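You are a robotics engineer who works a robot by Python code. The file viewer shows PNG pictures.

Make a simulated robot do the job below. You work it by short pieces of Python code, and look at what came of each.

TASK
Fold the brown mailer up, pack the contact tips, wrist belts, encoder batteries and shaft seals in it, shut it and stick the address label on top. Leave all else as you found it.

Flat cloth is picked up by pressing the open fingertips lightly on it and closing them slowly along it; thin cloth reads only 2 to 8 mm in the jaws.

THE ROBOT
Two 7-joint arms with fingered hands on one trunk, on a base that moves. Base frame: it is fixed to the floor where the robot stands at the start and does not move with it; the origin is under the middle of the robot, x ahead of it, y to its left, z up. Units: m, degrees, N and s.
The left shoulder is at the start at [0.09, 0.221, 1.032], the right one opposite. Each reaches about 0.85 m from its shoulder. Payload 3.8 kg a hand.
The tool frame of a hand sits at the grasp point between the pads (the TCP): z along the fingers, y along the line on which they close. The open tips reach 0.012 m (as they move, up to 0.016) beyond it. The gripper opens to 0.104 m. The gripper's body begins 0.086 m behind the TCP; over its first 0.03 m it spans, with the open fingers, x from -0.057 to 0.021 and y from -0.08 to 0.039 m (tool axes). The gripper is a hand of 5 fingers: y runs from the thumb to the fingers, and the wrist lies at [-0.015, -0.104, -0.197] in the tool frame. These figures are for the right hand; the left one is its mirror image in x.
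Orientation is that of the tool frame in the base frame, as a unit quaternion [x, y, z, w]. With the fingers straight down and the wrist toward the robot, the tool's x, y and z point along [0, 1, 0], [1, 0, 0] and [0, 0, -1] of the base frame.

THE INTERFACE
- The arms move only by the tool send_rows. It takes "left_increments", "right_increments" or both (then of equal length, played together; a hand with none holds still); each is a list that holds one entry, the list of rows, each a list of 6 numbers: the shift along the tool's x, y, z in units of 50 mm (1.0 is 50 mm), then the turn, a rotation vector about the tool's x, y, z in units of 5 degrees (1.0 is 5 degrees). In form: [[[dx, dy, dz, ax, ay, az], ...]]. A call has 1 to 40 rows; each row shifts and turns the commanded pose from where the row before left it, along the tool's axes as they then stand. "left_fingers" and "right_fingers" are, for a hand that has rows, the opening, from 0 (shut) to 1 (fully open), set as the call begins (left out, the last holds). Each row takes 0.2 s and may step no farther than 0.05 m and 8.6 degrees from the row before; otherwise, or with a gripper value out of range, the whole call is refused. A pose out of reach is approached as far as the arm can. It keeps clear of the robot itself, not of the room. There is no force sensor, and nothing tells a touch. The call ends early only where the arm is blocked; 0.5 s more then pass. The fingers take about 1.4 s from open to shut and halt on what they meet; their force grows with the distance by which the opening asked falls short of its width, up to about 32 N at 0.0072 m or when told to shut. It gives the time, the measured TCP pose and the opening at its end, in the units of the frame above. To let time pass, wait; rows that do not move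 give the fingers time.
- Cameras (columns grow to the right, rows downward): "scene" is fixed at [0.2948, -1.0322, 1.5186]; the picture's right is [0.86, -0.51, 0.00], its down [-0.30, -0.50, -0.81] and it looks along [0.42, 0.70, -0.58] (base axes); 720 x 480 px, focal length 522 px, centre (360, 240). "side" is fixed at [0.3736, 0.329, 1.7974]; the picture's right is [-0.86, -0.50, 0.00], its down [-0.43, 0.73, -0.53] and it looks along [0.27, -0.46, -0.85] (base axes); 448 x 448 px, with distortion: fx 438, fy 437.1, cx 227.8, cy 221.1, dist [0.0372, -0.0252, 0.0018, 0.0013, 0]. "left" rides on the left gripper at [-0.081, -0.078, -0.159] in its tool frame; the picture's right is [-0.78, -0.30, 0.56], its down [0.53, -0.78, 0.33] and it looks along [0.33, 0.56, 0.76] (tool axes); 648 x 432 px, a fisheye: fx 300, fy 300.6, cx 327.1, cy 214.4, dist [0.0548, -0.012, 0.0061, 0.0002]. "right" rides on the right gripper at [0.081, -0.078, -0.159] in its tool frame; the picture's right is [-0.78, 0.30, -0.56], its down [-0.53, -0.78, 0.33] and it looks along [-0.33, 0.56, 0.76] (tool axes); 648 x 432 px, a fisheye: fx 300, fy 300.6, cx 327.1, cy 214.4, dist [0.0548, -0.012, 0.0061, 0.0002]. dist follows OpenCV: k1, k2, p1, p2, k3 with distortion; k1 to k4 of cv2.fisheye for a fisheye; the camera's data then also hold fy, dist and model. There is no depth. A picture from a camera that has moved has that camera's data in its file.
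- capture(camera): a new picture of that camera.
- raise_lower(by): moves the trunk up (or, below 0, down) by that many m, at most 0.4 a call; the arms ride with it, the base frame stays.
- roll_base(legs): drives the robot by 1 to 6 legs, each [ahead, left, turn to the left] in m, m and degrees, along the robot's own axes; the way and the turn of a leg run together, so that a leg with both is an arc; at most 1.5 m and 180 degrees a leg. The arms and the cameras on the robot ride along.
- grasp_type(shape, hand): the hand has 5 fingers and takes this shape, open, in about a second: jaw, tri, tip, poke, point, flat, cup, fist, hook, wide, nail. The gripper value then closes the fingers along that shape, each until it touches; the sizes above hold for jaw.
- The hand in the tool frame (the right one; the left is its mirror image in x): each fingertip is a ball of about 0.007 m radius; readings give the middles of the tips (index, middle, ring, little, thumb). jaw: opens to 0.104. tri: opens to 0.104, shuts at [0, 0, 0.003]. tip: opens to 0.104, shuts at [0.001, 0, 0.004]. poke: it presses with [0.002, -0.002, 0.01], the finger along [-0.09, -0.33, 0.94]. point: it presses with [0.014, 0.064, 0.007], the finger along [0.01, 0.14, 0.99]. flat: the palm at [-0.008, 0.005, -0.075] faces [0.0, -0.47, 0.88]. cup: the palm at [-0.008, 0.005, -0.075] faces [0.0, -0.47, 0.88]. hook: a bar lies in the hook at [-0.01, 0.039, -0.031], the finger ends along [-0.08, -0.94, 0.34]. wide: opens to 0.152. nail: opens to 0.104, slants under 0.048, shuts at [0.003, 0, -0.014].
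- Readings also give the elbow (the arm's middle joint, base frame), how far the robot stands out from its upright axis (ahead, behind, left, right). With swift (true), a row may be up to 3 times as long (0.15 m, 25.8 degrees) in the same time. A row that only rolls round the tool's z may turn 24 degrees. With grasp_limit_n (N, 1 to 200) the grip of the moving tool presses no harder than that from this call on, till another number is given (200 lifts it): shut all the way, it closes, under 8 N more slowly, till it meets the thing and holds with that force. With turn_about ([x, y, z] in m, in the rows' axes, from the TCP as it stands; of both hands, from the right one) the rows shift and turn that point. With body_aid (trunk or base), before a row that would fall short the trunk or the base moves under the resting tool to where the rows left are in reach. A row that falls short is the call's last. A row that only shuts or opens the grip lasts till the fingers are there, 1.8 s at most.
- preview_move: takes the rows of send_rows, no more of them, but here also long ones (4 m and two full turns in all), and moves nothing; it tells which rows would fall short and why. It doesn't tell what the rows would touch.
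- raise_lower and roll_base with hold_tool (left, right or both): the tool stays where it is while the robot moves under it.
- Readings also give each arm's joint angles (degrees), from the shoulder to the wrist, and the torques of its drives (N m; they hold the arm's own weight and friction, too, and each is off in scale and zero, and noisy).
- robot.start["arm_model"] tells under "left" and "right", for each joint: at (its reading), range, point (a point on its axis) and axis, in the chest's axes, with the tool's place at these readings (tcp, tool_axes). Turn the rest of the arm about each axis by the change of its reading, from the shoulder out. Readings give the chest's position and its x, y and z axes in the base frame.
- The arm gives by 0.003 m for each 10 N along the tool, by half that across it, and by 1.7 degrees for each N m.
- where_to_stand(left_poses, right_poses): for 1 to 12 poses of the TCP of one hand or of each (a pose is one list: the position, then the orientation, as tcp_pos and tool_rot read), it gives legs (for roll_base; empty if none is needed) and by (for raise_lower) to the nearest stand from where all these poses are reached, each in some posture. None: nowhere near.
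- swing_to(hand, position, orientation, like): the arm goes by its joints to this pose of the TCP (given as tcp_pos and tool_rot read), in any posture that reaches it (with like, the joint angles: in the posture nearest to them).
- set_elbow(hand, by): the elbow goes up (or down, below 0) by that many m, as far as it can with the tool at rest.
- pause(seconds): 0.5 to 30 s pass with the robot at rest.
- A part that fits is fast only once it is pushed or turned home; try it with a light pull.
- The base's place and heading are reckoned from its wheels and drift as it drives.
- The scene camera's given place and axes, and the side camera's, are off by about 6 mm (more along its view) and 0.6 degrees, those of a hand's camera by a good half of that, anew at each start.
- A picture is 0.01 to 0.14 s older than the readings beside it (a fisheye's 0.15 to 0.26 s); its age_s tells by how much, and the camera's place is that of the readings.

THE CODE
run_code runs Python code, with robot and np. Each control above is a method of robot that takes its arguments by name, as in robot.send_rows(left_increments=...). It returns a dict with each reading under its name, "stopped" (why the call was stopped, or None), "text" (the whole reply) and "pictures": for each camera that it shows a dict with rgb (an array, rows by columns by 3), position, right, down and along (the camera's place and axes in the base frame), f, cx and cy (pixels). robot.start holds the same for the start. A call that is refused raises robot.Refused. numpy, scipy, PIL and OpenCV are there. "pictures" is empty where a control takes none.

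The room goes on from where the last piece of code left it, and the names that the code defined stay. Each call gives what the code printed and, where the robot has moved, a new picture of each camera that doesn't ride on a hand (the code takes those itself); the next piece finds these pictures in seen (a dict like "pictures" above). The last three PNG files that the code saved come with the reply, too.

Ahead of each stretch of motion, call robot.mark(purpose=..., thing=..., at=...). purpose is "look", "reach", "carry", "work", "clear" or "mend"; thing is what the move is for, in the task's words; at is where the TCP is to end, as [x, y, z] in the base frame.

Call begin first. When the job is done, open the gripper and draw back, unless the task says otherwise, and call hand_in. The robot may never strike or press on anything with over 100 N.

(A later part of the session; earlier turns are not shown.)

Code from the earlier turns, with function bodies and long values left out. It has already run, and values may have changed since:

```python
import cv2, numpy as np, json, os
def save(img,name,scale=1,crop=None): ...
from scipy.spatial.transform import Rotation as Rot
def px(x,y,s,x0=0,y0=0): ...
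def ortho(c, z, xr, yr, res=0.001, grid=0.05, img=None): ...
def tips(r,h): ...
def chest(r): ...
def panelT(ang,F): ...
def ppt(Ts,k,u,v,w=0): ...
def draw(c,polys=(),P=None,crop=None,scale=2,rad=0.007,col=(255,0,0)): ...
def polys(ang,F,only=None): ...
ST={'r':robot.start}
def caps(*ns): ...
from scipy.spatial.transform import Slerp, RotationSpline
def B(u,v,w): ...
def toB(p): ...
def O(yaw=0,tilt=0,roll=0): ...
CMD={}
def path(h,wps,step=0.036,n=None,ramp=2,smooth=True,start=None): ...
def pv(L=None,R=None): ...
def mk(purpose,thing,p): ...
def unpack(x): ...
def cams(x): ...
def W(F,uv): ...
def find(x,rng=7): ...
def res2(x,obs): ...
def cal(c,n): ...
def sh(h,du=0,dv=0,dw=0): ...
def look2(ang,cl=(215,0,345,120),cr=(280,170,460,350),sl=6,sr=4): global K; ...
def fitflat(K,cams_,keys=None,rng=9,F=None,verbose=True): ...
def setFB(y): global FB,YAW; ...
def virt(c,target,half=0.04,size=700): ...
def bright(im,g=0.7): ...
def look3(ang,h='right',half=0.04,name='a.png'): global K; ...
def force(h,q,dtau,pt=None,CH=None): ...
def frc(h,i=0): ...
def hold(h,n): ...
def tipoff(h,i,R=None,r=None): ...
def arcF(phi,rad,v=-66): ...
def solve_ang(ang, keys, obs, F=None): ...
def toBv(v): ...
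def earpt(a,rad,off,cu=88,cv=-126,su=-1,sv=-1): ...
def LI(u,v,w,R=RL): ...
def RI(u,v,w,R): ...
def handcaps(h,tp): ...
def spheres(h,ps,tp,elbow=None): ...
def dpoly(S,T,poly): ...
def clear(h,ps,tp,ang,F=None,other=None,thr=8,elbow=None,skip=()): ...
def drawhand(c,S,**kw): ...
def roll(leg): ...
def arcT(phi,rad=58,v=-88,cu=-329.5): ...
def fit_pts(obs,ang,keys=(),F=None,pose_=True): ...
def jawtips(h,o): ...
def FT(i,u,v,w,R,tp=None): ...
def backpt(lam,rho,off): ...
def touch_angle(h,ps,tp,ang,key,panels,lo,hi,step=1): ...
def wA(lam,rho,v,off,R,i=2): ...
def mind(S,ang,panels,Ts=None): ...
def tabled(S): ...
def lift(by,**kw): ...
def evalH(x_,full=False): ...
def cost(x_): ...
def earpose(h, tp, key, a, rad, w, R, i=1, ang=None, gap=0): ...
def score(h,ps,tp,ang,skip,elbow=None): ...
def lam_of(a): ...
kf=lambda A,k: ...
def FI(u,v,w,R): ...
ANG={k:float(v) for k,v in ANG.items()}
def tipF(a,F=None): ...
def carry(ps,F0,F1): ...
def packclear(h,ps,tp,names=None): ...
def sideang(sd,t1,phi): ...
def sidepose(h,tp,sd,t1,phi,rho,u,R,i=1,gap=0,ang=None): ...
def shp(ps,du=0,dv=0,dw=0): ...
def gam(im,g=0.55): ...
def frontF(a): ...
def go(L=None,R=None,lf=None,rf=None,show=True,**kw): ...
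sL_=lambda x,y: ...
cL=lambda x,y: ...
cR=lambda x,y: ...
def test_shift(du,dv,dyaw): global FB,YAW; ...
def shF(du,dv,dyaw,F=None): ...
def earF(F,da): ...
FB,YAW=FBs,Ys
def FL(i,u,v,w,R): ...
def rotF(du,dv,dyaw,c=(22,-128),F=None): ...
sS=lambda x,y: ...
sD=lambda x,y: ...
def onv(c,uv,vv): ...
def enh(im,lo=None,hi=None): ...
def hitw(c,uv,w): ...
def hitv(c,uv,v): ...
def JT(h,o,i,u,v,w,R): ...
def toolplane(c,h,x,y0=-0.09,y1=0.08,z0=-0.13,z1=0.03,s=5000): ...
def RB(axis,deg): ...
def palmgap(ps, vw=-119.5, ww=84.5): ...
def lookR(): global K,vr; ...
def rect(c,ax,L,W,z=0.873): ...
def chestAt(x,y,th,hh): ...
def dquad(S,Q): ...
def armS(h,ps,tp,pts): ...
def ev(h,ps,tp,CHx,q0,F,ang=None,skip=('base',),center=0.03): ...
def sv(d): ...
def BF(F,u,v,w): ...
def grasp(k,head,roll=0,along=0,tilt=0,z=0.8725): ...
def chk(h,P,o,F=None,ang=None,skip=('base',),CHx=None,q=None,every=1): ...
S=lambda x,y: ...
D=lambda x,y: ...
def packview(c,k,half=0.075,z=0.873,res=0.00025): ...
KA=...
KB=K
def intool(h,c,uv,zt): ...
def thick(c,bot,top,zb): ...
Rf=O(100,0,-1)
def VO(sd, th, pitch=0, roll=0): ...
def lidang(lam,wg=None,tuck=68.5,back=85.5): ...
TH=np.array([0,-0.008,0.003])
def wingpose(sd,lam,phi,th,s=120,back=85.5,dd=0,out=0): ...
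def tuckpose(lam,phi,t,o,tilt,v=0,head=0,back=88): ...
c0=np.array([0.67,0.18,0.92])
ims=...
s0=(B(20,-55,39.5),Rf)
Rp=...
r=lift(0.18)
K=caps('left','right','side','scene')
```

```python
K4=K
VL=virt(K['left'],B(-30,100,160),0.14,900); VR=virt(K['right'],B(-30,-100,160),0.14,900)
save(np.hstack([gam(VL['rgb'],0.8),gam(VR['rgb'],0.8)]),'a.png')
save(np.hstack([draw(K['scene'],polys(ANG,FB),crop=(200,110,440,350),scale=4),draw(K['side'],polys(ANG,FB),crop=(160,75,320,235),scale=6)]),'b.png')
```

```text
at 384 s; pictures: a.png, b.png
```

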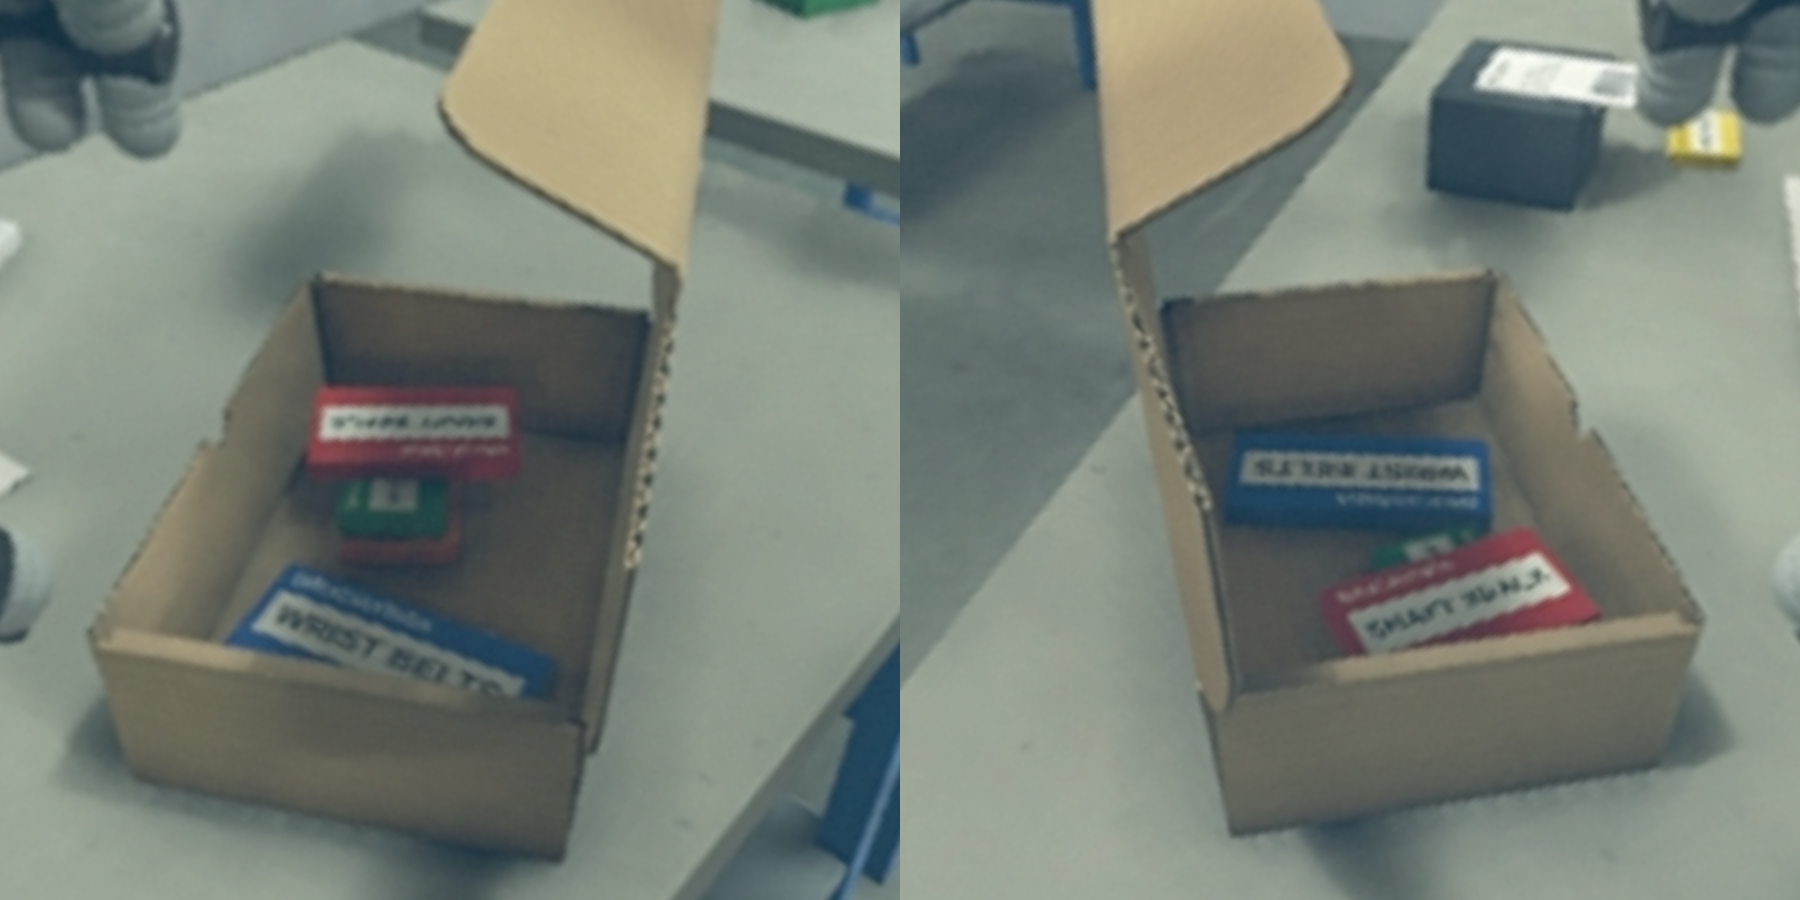

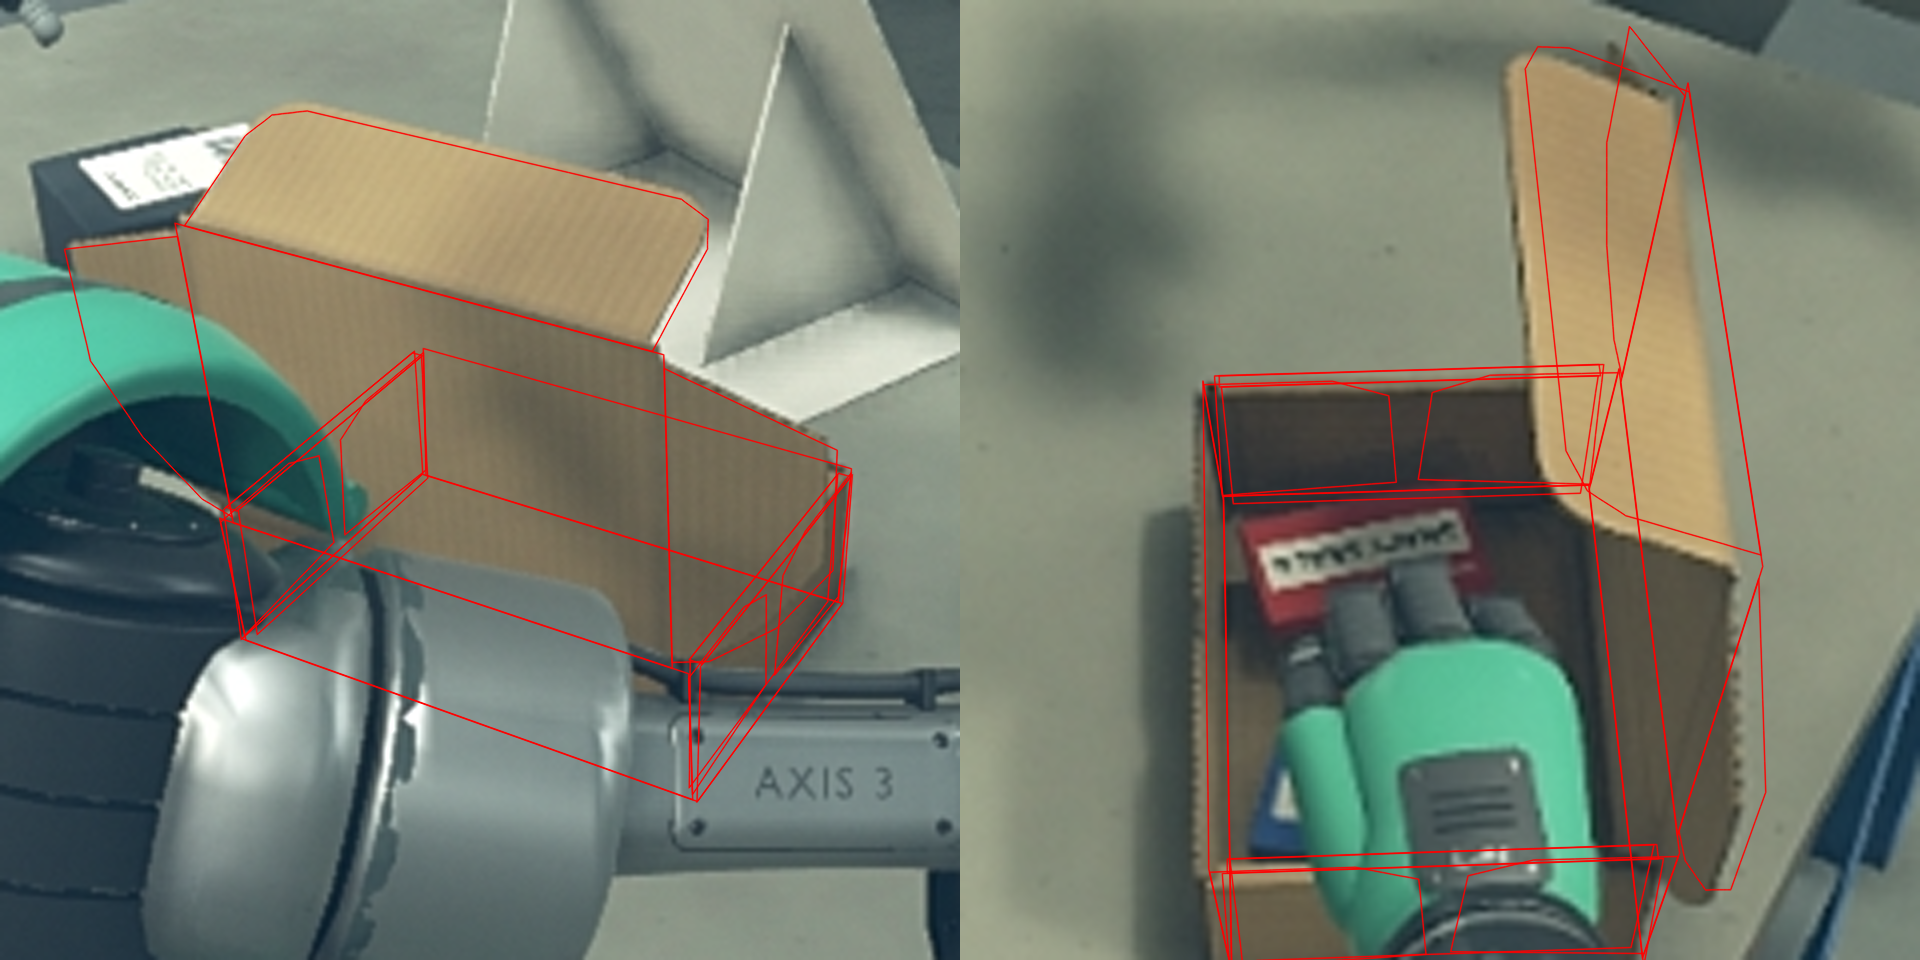

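```python
D=lambda x,y:px(x-960,y,6,160,75)
obs=[(VL,'base',-85,130,(563,855)),(VL,'base',85,130,(134,776)),(VL,'front',164.5,127,(91,635)),(VL,'front',164.5,-127,(314,275)),(VL,'lid',-329.5,116,(677,270)),(VL,'wL',-298,188,(632,568)),(VL,'wL',-237,188,(597,745)),(VL,'tuck',-396,107,(445,116)),
     (VR,'base',-85,-130,(330,832)),(VR,'base',85,-130,(763,763)),(VR,'front',164.5,-127,(801,622)),(VR,'front',164.5,127,(594,272)),(VR,'lid',-329.5,-116,(216,238)),(VR,'wR',-298,-188,(305,510)),(VR,'wR',-237,-188,(327,700)),(VR,'tuck',-396,-107,(445,92))]
y,an=fit_pts(obs,ANG,('back','lid','wR','wL','tuck','front'))
print(toB(np.r_[y[:2],0.862]))
for o in([o for o in obs if o[0] is VL],[o for o in obs if o[0] is VR]):
    y2,a2=fit_pts(o,{**ANG,**an},('lid',)); print(toB(np.r_[y2[:2],0.862]))
```

```text
[ 0.6857 -0.2657 31.9844 83.8015  4.9836  9.3791  0.4993 64.1187 89.0434] [-2.1  9.6 -6.   6.9 -0.9  3.7 -6.9 -3.9 -1.9 -0.6 -2.  -3.5  4.2 -6.1  0.7 -0.5  1.3 11.1 -1.9  7.1 -4.3  1.6 -1.4 -1.3  2.6  3.8 -1.7  1.8 -0.4 -9.6 -2.9
  2.4]
[5.5 5.3 0. ]
[ 0.6845 -0.2673 31.3642  5.0396] [-1.1 10.3 -3.2  3.5  2.4  0.4  0.1 -4.9 -0.4  0.2 -3.8 -2.8  2.9 -5.4  2.9 -0.6]
[3.7 4.5 0. ]
[ 0.686  -0.2649 31.9991  4.7982] [  3.    9.5  -0.8   5.7  -3.1   0.2  -0.5  -1.9   3.3   2.9  -0.6   0.1   1.3 -11.5  -3.    0.9]
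[6.2 5.8 0. ]
at 384 s; pictures: none, as the robot has not moved
```

```python
setFB([y[0],y[1],31.8]); ANG.update(back=84,lid=4.8,wR=9.4,wL=0.5,tuck=65,front=88)
def lidang(lam,wg=None,tuck=65,back=84):
    a=dict(ANG); a.update(back=back,lid=lam+90-back,tuck=tuck)
    if wg is not None: a.update(wR=wg,wL=wg)
    return a
def wingpose(sd,lam,phi,th,s=120,back=84,dd=0,out=0):
    a=lidang(lam,phi,back=back); Ts=panelT(a,FB); d=70.6-0.16*phi+dd
    P=ppt(Ts,'wL' if sd>0 else 'wR',-164.5-s,sd*(118+d),-8.5-out); R=VO(sd,th)
    return (P-R@TH,R),a
PRE={}; PT_={}
for sd,h,ph in((-1,'right',9.4),(1,'left',0.5)):
    PRE[h]=wingpose(sd,-1.2,ph,12,dd=24)[0]
    mid=(B(-45,sd*245,245),Slerp([0,1],Rot.from_matrix([CMD[h][1],PRE[h][1]]))(0.55).as_matrix())
    PT_[h]=path(h,[mid,PRE[h]],n=14)
    print(h,toB(PRE[h][0])); chk(h,PT_[h],0.1,every=3)
r=pv(PT_['left'],PT_['right'])
```

```text
right [ -81.4 -215.8  199.7]
0 [  -1. -246.  290.] e0 q[63, 48, -21, 66, 120, -101, -63] mar13(j6) cl112 wR:idxD elz1.13
3 [ -21. -251.  272.] e0 q[47, 53, -14, 73, 131, -90, -48] mar24(j6) cl93 wR:thb elz1.10
6 [ -41. -247.  250.] e0 q[22, 59, -4, 85, 143, -73, -33] mar21(j5) cl65 wR:thb elz1.08
9 [ -61. -235.  226.] e0 q[-7, 61, 11, 100, 151, -53, -20] mar13(j5) cl37 wR:thb elz1.07
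12 [ -79. -218.  203.] e0 q[-29, 57, 22, 115, 152, -35, -6] mar11(j5) cl16 wR:thb elz1.08
13 [ -81. -216.  200.] e0 q[-31, 57, 23, 116, 152, -33, -5] mar11(j5) cl14 wR:thb elz1.08
left [-95.8 217.2 199.4]
0 [ -4. 236. 290.] e0 q[50, 43, -12, 90, 112, -89, -47] mar26(j6) cl110 tuck:idxD elz1.08
3 [-21. 242. 272.] e0 q[33, 46, -3, 97, 118, -77, -33] mar37(j6) cl94 wL:thb elz1.05
6 [-41. 245. 250.] e0 q[12, 45, 8, 107, 122, -62, -18] mar37(j4) cl69 wL:thb elz1.02
9 [-65. 238. 226.] e0 q[-10, 42, 16, 119, 120, -45, 0] mar24(j4) cl41 wL:thb elz1.00
12 [-92. 220. 202.] e0 q[-28, 40, 16, 132, 114, -26, 19] mar11(j4) cl17 wL:thb elz1.02
13 [-96. 217. 199.] e0 q[-30, 40, 16, 134, 113, -23, 21] mar10(j4) cl16 wL:thb elz1.02
every row is in reach
at 384 s; pictures: scene, side
```

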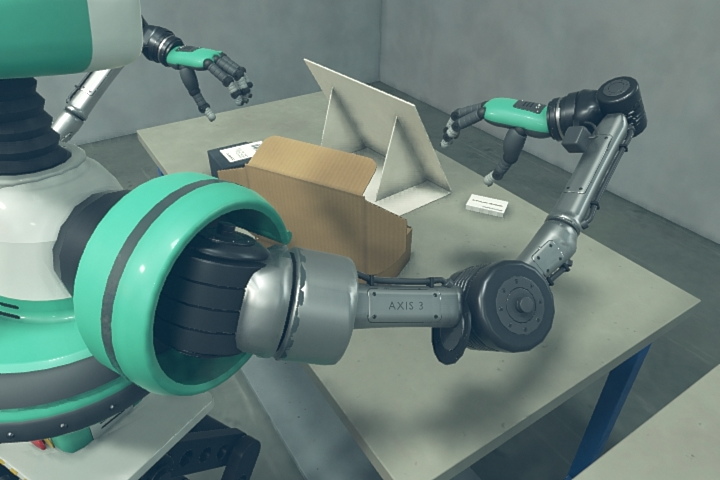

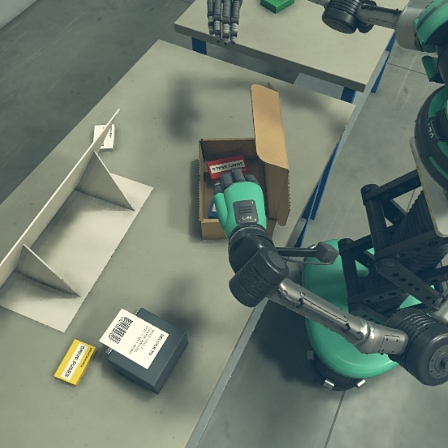

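```python
def lamof(phi,l0=-1.2): return l0+7*(1-np.exp(-phi/12))+5*phi/90
FW={}
for sd,h in((-1,'right'),(1,'left')):
    FW[h]=[wingpose(sd,lamof(ph),ph,12+13*ph/92)[0] for ph in(10,25,40,55,70,82,92)]+[wingpose(sd,l,92,25+5*(l-11)/43,back=84+4*(l-11)/43)[0] for l in(18,26,34,42,48,54)]
r=pv(PT_['left']+FW['left'],PT_['right']+FW['right'])
if 'every' in r['text']:
    mk('reach','wings of the lid',PRE['right'][0]); go(PT_['left'],PT_['right'],lf=0,rf=0,grasp_limit_n=200)
    K=caps('left','right')
    ims=[]
    for h in('left','right'):
        v_=virt(K[h],CMD[h][0]+CMD[h][1]@[0,0,0.015],0.06,800); globals()['V'+h[0].upper()]=v_
        ims.append(draw(v_,polys(ANG,FB,only=('wL','wR')),P=tips(ST['r'],h),scale=1))
    save(np.hstack(ims),'a.png')
```

```text
every row is in reach
Traceback (most recent call last):
  File "code200", line 8, in <module>
    mk('reach','wings of the lid',PRE['right'][0]); go(PT_['left'],PT_['right'],lf=0,rf=0,grasp_limit_n=200)
                                                    ~~^^^^^^^^^^^^^^^^^^^^^^^^^^^^^^^^^^^^^^^^^^^^^^^^^^^^^^
  File "code102", line 7, in go
    r=_go(L,R,lf,rf,show,**kw)
  File "code13", line 54, in go
    r=keep(robot.send_rows(**a,**kw))
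           ~~~~~~~~~~~~~~~^^^^^^^^^^
Refused: row 3 steps farther than a row can; nothing moved
at 384 s; pictures: scene, side
```

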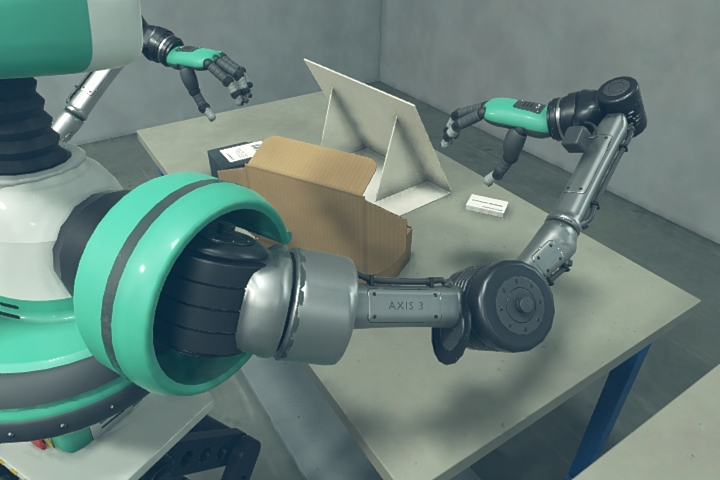

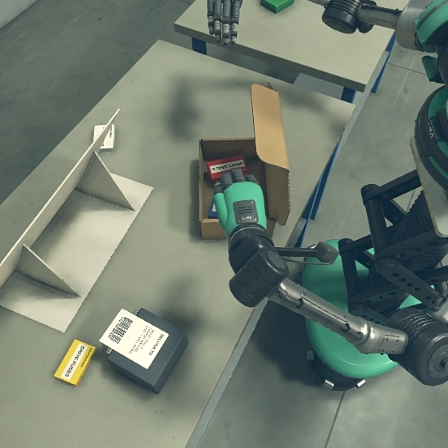

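```python
for sd,h in((-1,'right'),(1,'left')):
    mid=(B(-45,sd*245,245),Slerp([0,1],Rot.from_matrix([CMD[h][1],PRE[h][1]]))(0.55).as_matrix())
    PT_[h]=path(h,[mid,PRE[h]],n=17)
    print(max(np.degrees(Rot.from_matrix(a[1]@b[1].T).magnitude()) for a,b in zip(PT_[h][1:],PT_[h][:-1])))
def wingviews(half=0.06):
    global K,VL,VR
    K=caps('left','right'); ims=[]
    for h in('left','right'):
        v_=virt(K[h],CMD[h][0]+CMD[h][1]@[0,0,0.015],half,800); globals()['V'+h[0].upper()]=v_
        ims.append(draw(v_,polys(ANG,FB,only=('wL','wR')),P=tips(ST['r'],h),scale=1))
    save(np.hstack(ims),'a.png')
r=pv(PT_['left']+FW['left'],PT_['right']+FW['right'])
if 'every' in r['text']:
    mk('reach','wings of the lid',PRE['right'][0]); go(PT_['left'],PT_['right'],lf=0,rf=0,grasp_limit_n=200)
    wingviews()
```

```text
7.1953233341676786
7.169551694570514
every row is in reach
["left joints allow a turn about the tool's z of: [200.0, -140.0]", "right joints allow a turn about the tool's z of: [130.0, -140.0]"]
left tcpB [-98.3 216.6 201.9] err [-2.4 -0.6  2.5] rot [0.  0.2 0.1] gap 0.0 idx [-97.5 214.  211.2] thb [-94.6 218.5 202.3]
    q [-29.7, 38.0, 16.6, 134.2, 108.5, -25.1, 24.9] tau [3.94, 4.81, 2.48, 4.14, 0.17, 0.33, -0.06] elb [-558.2  467.3  150.3] tips [[-9.3, 0.2, 2.7], [-0.4, 4.0, -1.1]]
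right tcpB [ -80.1 -219.4  200.7] err [ 1.2 -3.6  1. ] rot [0.4 0.  0.3] gap 0.0 idx [ -75.4 -216.5  207.3] thb [ -78.6 -219.   200.7]
    q [-24.1, 47.9, 22.4, 115.6, 136.3, -38.4, 7.7] tau [4.54, 8.27, 7.24, 5.28, 0.8, 0.1, 0.01] elb [-548.7 -381.1  173.3] tips [[6.6, 4.0, 3.8], [0.0, 1.4, 0.7]]
at 389 s; pictures: scene, side, a.png
```

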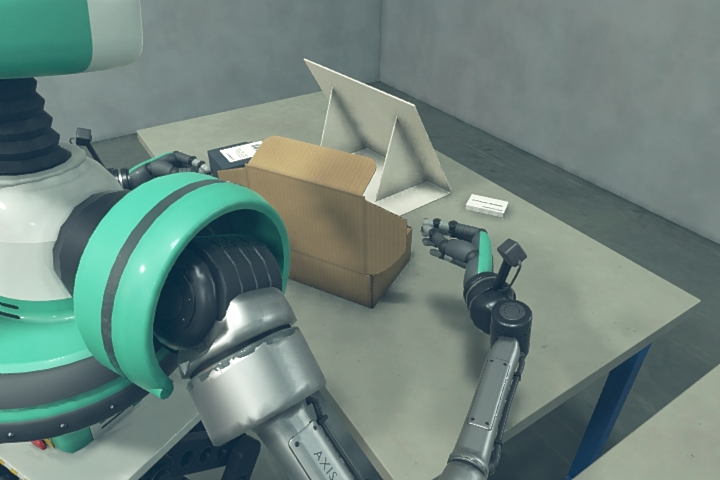

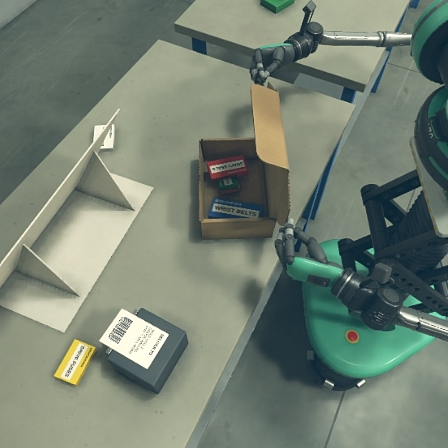

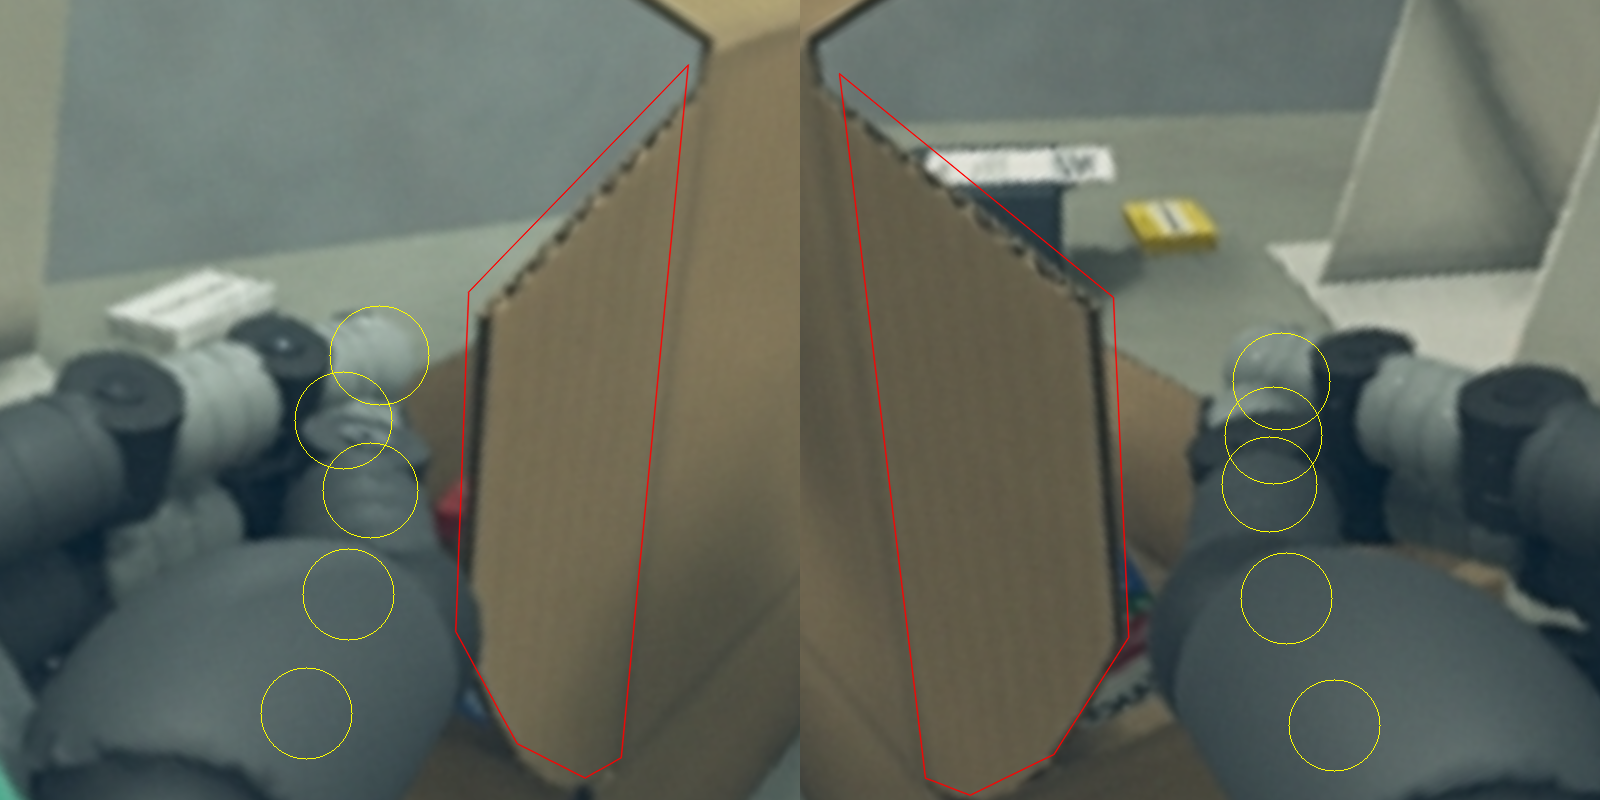

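```python
mk('reach','wings of the lid',PRE['right'][0]); go([CMD['left']],[CMD['right']],lf=0.012,rf=0.012)
print((np.array(ST['r']['left_fingertips'])*1000).round(1).tolist(),(np.array(ST['r']['right_fingertips'])*1000).round(1).tolist())
wingviews()
```

```text
["left joints allow a turn about the tool's z of: [200.0, -140.0]", "right joints allow a turn about the tool's z of: [130.0, -140.0]"]
left tcpB [-98.3 216.6 201.9] err [-2.4 -0.6  2.5] rot [0.1 0.2 0.2] gap 0.0 idx [-98.2 214.4 208.5] thb [-90.1 221.2 199.2]
    q [-29.7, 38.0, 16.6, 134.2, 108.5, -25.2, 24.9] tau [3.95, 5.27, 3.17, 4.65, 0.16, 0.46, -0.11] elb [-558.2  467.3  150.3] tips [[-6.6, -0.4, 2.2], [2.7, 9.0, -2.7]]
right tcpB [ -80.2 -219.3  200.8] err [ 1.1 -3.5  1.1] rot [0.4 0.  0.3] gap 0.0 idx [ -76.1 -216.2  208.5] thb [ -77.  -220.8  198.6]
    q [-24.0, 47.9, 22.4, 115.6, 136.4, -38.4, 7.6] tau [4.19, 8.67, 7.41, 5.52, 0.8, 0.2, 0.05] elb [-548.7 -381.1  173.3] tips [[7.7, 3.4, 4.0], [-2.2, 3.4, -0.8]]
[[-6.6, -0.4, 2.2], [14.0, 0.9, 2.6], [28.2, 4.3, -0.1], [41.9, 5.5, -12.2], [2.7, 9.0, -2.7]] [[7.7, 3.4, 4.0], [-11.6, 2.1, 3.2], [-27.1, 4.0, 0.2], [-42.5, 6.2, -11.8], [-2.2, 3.4, -0.8]]
at 395 s; pictures: scene, side, a.png
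```

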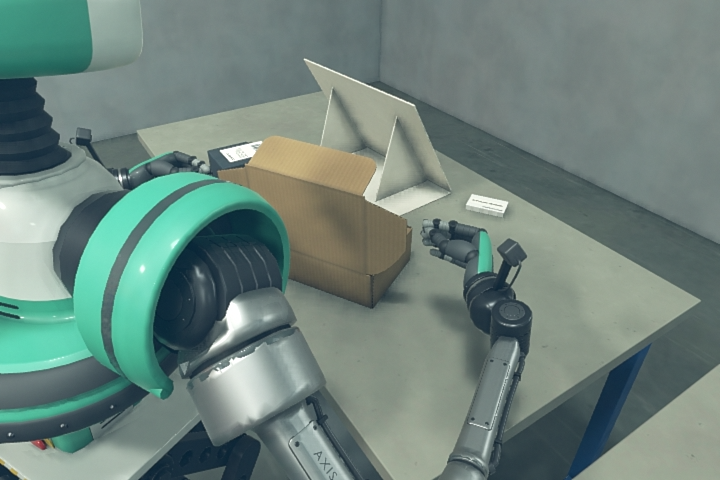

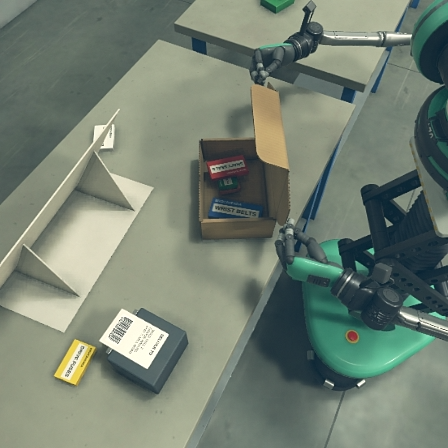

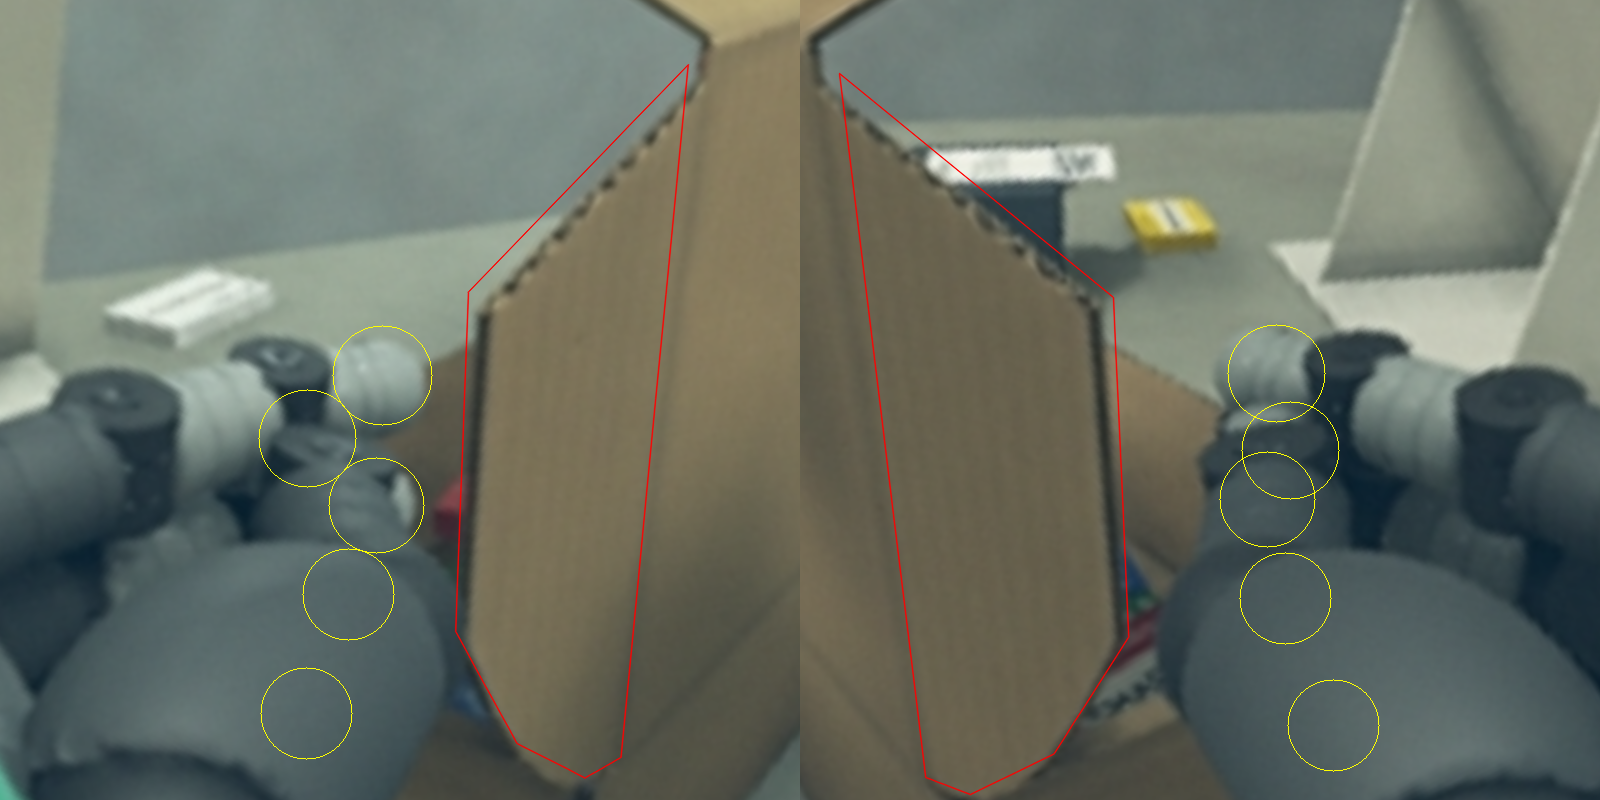

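```python
ANG.update(lid=3.5)
ERR={'left':np.array([-2.2,-0.6,2.3]),'right':np.array([1.0,-3.0,1.0])}
def cmdp(h,ps): return (ps[0]-FB[:3,:3]@ERR[h]/1000,ps[1])
def pinchpose(sd,lam,phi,th,d=56,s=118,back=84):
    a=lidang(lam,phi,back=back); Ts=panelT(a,FB)
    P=ppt(Ts,'wL' if sd>0 else 'wR',-164.5-s,sd*(118+d),0); R=VO(sd,th)
    return cmdp('left' if sd>0 else 'right',(P-R@np.array([0,0,0.0035]),R))
PN={}
for sd,h,ph,th in((-1,'right',9.4,-7),(1,'left',0.5,0)):
    PN[h]=pinchpose(sd,-2.5,ph,th); pre=pinchpose(sd,-2.5,ph,th+3,d=82)
    PT_[h]=[CMD[h]]*2+path(h,[pre,PN[h]],n=7)
    print(h,toB(PN[h][0])); chk(h,PT_[h],0.27,every=3)
r=pv(PT_['left'],PT_['right'])
if 'every' in r['text']:
    mk('reach','wings of the lid',PN['right'][0]); go(PT_['left'],PT_['right'],lf=0.27,rf=0.27)
    print((np.array(ST['r']['left_fingertips'])*1000).round(1).tolist(),(np.array(ST['r']['right_fingertips'])*1000).round(1).tolist())
    wingviews()
```

```text
right [ -89.4 -173.7  196.8]
0 [ -81. -216.  200.] e0 q[-25, 48, 23, 116, 136, -38, 7] mar27(j4) cl14 wR:thb elz1.04
3 [ -82. -215.  199.] e0 q[-22, 49, 21, 113, 138, -43, 6] mar26(j5) cl14 wR:thb elz1.04
6 [ -86. -197.  197.] e0 q[-11, 52, 12, 106, 141, -54, 4] mar23(j5) cl12 wR:thb elz1.04
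8 [ -89. -174.  197.] e0 q[-9, 52, 9, 107, 140, -54, 5] mar23(j5) cl12 wR:litD elz1.04
left [-95.3 178.1 195.2]
0 [-96. 217. 199.] e0 q[-29, 37, 16, 134, 109, -26, 24] mar10(j4) cl16 wL:thb elz1.01
3 [-96. 216. 197.] e0 q[-27, 37, 16, 132, 111, -29, 22] mar12(j4) cl16 wL:thb elz1.01
6 [-95. 195. 195.] e0 q[-20, 39, 11, 127, 114, -35, 20] mar16(j4) cl9 wL:thb elz1.00
8 [-95. 178. 195.] e0 q[-18, 40, 7, 127, 113, -34, 21] mar16(j4) cl9 wL:thb elz1.00
every row is in reach
["left joints allow a turn about the tool's z of: [190.0, -130.0]", "right joints allow a turn about the tool's z of: [140.0, -110.0]"]
left tcpB [-98.  177.3 199.5] err [-2.7 -0.8  4.3] rot [-0.2  0.2  0.5] gap 0.0266 idx [-76.8 172.8 204.9] thb [-120.8  173.3  200.2]
    q [-18.5, 39.7, 7.9, 128.5, 112.3, -33.6, 21.9] tau [4.97, 6.1, 2.91, 4.62, 0.31, 0.57, 0.0] elb [-514.8  470.9  135.5] tips [[-5.5, 21.1, 4.7], [-0.6, -22.8, 3.7]]
right tcpB [ -88.7 -176.2  198.9] err [ 0.7 -2.5  2.1] rot [0.5 0.1 0.1] gap 0.0267 idx [ -68.7 -170.   205.3] thb [-111.2 -176.4  198.7]
    q [-8.5, 52.3, 8.6, 106.8, 140.3, -54.0, 5.3] tau [6.26, 8.94, 7.77, 5.44, 0.96, 0.23, 0.08] elb [-496.3 -395.4  174.1] tips [[6.4, 20.6, 3.7], [-0.2, -22.3, 2.5]]
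[[-5.5, 21.1, 4.7], [11.2, 20.2, 3.3], [27.0, 20.8, 0.6], [42.0, 22.2, -10.9], [-0.6, -22.8, 3.7]] [[6.4, 20.6, 3.7], [-11.2, 21.2, 4.1], [-26.5, 22.0, -0.1], [-42.3, 24.8, -11.7], [-0.2, -22.3, 2.5]]
at 400 s; pictures: scene, side, a.png
```

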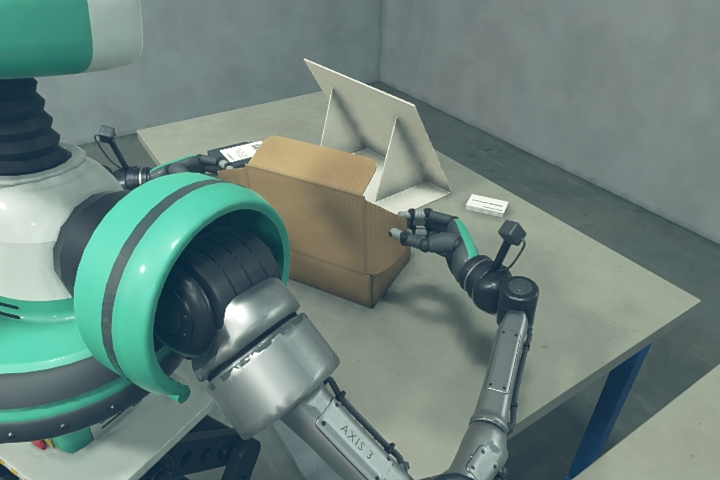

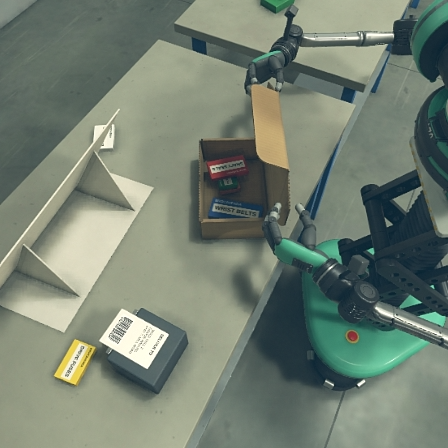

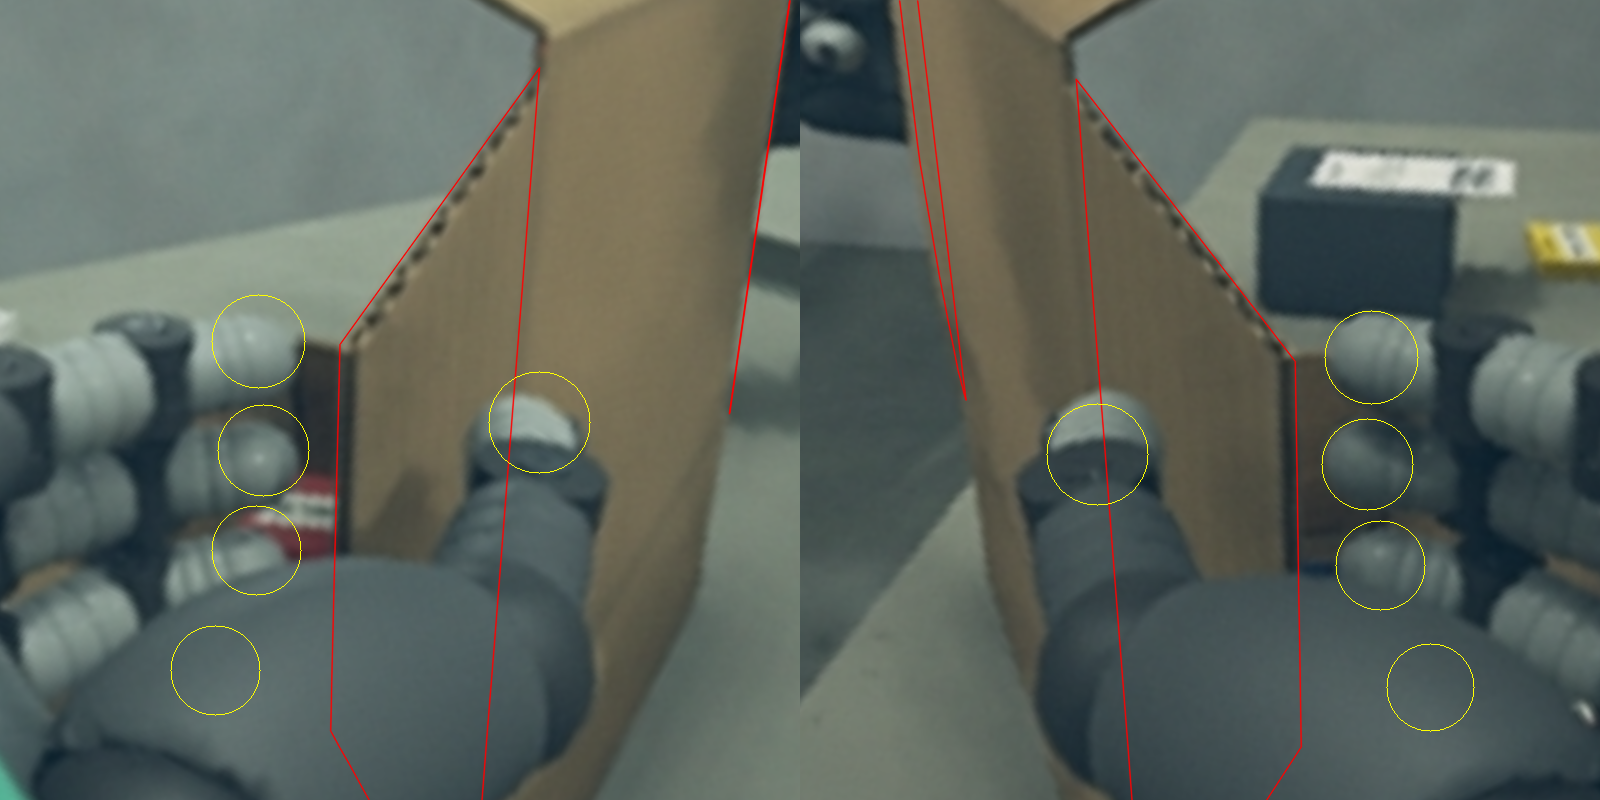

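```python
mk('reach','wings of the lid',PN['right'][0]); go([CMD['left']]*3,[CMD['right']]*3,lf=0,rf=0,grasp_limit_n=10)
print((np.array(ST['r']['left_fingertips'])*1000).round(1).tolist(),(np.array(ST['r']['right_fingertips'])*1000).round(1).tolist())
wingviews()
```

```text
["left joints allow a turn about the tool's z of: [190.0, -130.0]", "right joints allow a turn about the tool's z of: [140.0, -110.0]"]
left tcpB [-97.6 177.5 199.6] err [-2.3 -0.6  4.4] rot [-0.   0.   0.5] gap 0.0 idx [-91.7 174.4 205.7] thb [-105.   173.5  199.4]
    q [-18.5, 39.6, 8.0, 128.5, 112.3, -33.7, 21.7] tau [5.13, 5.94, 2.36, 4.17, 0.33, 0.24, -0.05] elb [-514.8  470.9  135.5] tips [[-6.1, 5.9, 3.1], [0.2, -7.4, 3.9]]
right tcpB [ -88.3 -176.4  198.6] err [ 1.1 -2.7  1.8] rot [ 0.5  0.  -0. ] gap 0.0 idx [ -85.8 -170.9  205.2] thb [ -98.6 -174.7  198.5]
    q [-8.5, 52.2, 8.7, 106.8, 140.2, -54.0, 5.1] tau [5.93, 9.02, 7.7, 5.82, 1.21, 0.13, 0.19] elb [-496.6 -399.8  174.9] tips [[6.6, 3.2, 5.2], [-0.1, -10.0, 3.0]]
[[-6.1, 5.9, 3.1], [11.0, 7.4, 4.3], [26.5, 7.8, 0.3], [42.8, 6.2, -12.1], [0.2, -7.4, 3.9]] [[6.6, 3.2, 5.2], [-11.5, 4.0, 2.1], [-27.5, 4.1, 1.0], [-43.0, 3.3, -11.7], [-0.1, -10.0, 3.0]]
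at 402 s; pictures: scene, side, a.png
```

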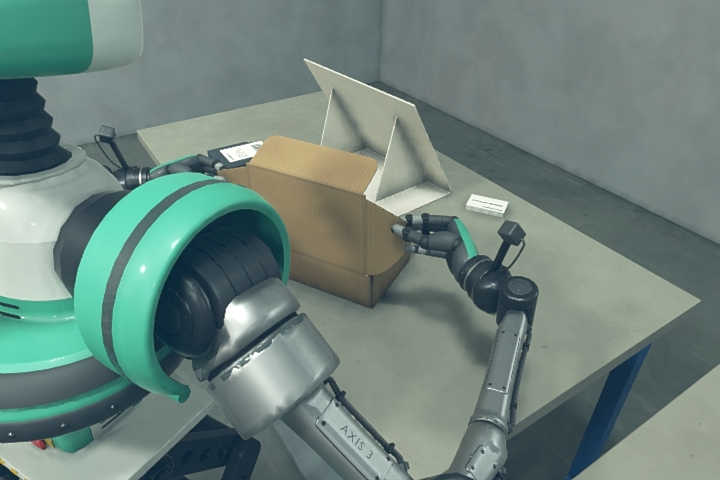

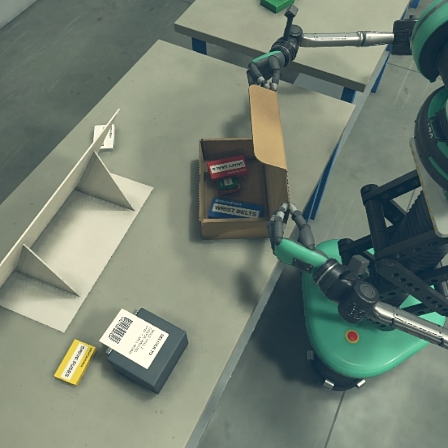

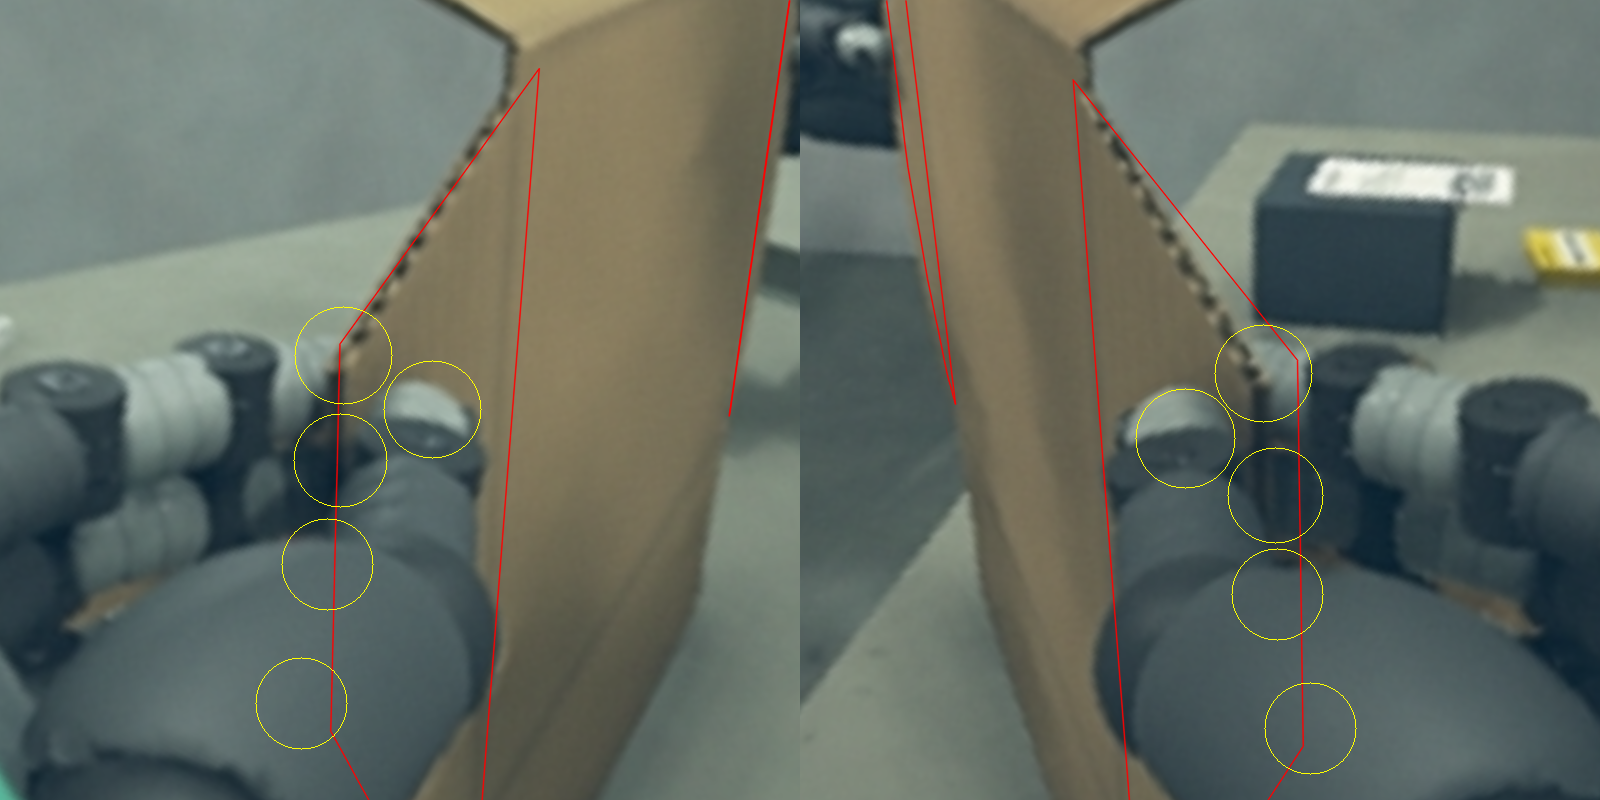

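```python
def lamof(phi): return -1.5+8*(1-np.exp(-phi/7))+4*phi/90
OFF={}
for sd,h,th in((-1,'right',-7),(1,'left',0)):
    OFF[h]=CMD[h][0]-pinchpose(sd,-1.5,0,th)[0]; print(toBv(OFF[h]))
def wp(sd,h,ph,th,lam=None,**k):
    ps=pinchpose(sd,lamof(ph) if lam is None else lam,ph,th,**k); o=FB[:3,:3].T@OFF[h]; o[0]*=np.exp(-ph/8)
    return (ps[0]+FB[:3,:3]@o,ps[1])
PH=[1.5,4,7,11,16,22,28,33,35]
for sd,h,th in((-1,'right',-7),(1,'left',0)):
    PT_[h]=[wp(sd,h,ph,th+(-20-th)*min(1,(i+1)/4)) for i,ph in enumerate(PH)]
    print([toB(p[0]).round(1).tolist() for p in PT_[h]])
r=pv(PT_['left'],PT_['right'])
def boxviews():
    global K,VL,VR
    K=caps('left','right','side','scene')
    save(np.hstack([gam(K['left']['rgb'],0.8),gam(K['right']['rgb'],0.8)]),'a.png',scale=1.4)
    save(np.hstack([draw(K['scene'],polys(ANG,FB),crop=(200,110,440,350),scale=4),draw(K['side'],polys(ANG,FB),crop=(150,60,342,252),scale=5)]),'b.png')
if 'every' in r['text']:
    mk('work','wings of the lid',PT_['right'][-1][0]); go(PT_['left'],PT_['right'],grasp_limit_n=16)
    ANG=lidang(lamof(35),35); boxviews()
    print((np.array(ST['r']['left_fingertips'])*1000).round(1).tolist(),(np.array(ST['r']['right_fingertips'])*1000).round(1).tolist())
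```

```text
[7.0793 0.752  0.3271]
[-1.57   -0.0021 -0.0506]
[[-85.7, -173.7, 196.9], [-80.4, -173.5, 196.7], [-75.1, -173.2, 196.2], [-69.3, -172.5, 195.4], [-63.2, -171.4, 194.4], [-56.7, -169.5, 193.4], [-50.8, -167.0, 192.4], [-46.1, -164.5, 191.6], [-44.3, -163.4, 191.3]]
[[-90.0, 178.1, 195.2], [-82.7, 177.9, 195.0], [-75.6, 177.6, 194.5], [-68.3, 176.9, 193.7], [-61.2, 175.7, 192.8], [-54.1, 173.8, 191.7], [-47.9, 171.3, 190.7], [-43.1, 168.9, 189.9], [-41.3, 167.8, 189.6]]
every row is in reach
["left joints allow a turn about the tool's z of: [100.0, -140.0]", "right joints allow a turn about the tool's z of: [110.0, -80.0]"]
left tcpB [-41.5 168.8 192.5] err [-0.2  1.   2.9] rot [-0.2  0.2  0.3] gap 0.0 idx [-36.2 162.5 199.3] thb [-48.6 168.2 193.3]
    q [12.8, 38.4, -7.7, 100.6, 122.9, -58.6, 14.2] tau [9.88, 5.28, 1.11, 4.72, -0.14, 0.13, -0.28] elb [-395.6  458.4  130.7] tips [[-6.8, 7.1, 4.2], [-0.8, -6.5, 3.0]]
right tcpB [ -43.2 -167.2  193.1] err [ 1.1 -3.8  1.8] rot [0.2 0.1 0.2] gap 0.0 idx [ -40.8 -162.5  201.5] thb [ -52.6 -167.1  195. ]
    q [20.7, 48.2, -11.9, 85.2, 138.1, -70.9, 4.8] tau [10.48, 7.3, 6.72, 7.37, 1.41, 0.27, 0.08] elb [-402.3 -378.5  168.9] tips [[8.4, 3.9, 3.6], [1.9, -8.8, 3.4]]
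[[-6.8, 7.1, 4.2], [10.6, 7.3, 4.2], [26.3, 4.9, -0.1], [42.2, 3.3, -12.3], [-0.8, -6.5, 3.0]] [[8.4, 3.9, 3.6], [-10.8, 3.1, 3.4], [-26.7, 1.9, -0.7], [-42.6, 2.1, -12.7], [1.9, -8.8, 3.4]]
at 404 s; pictures: scene, side, a.png, b.png
```

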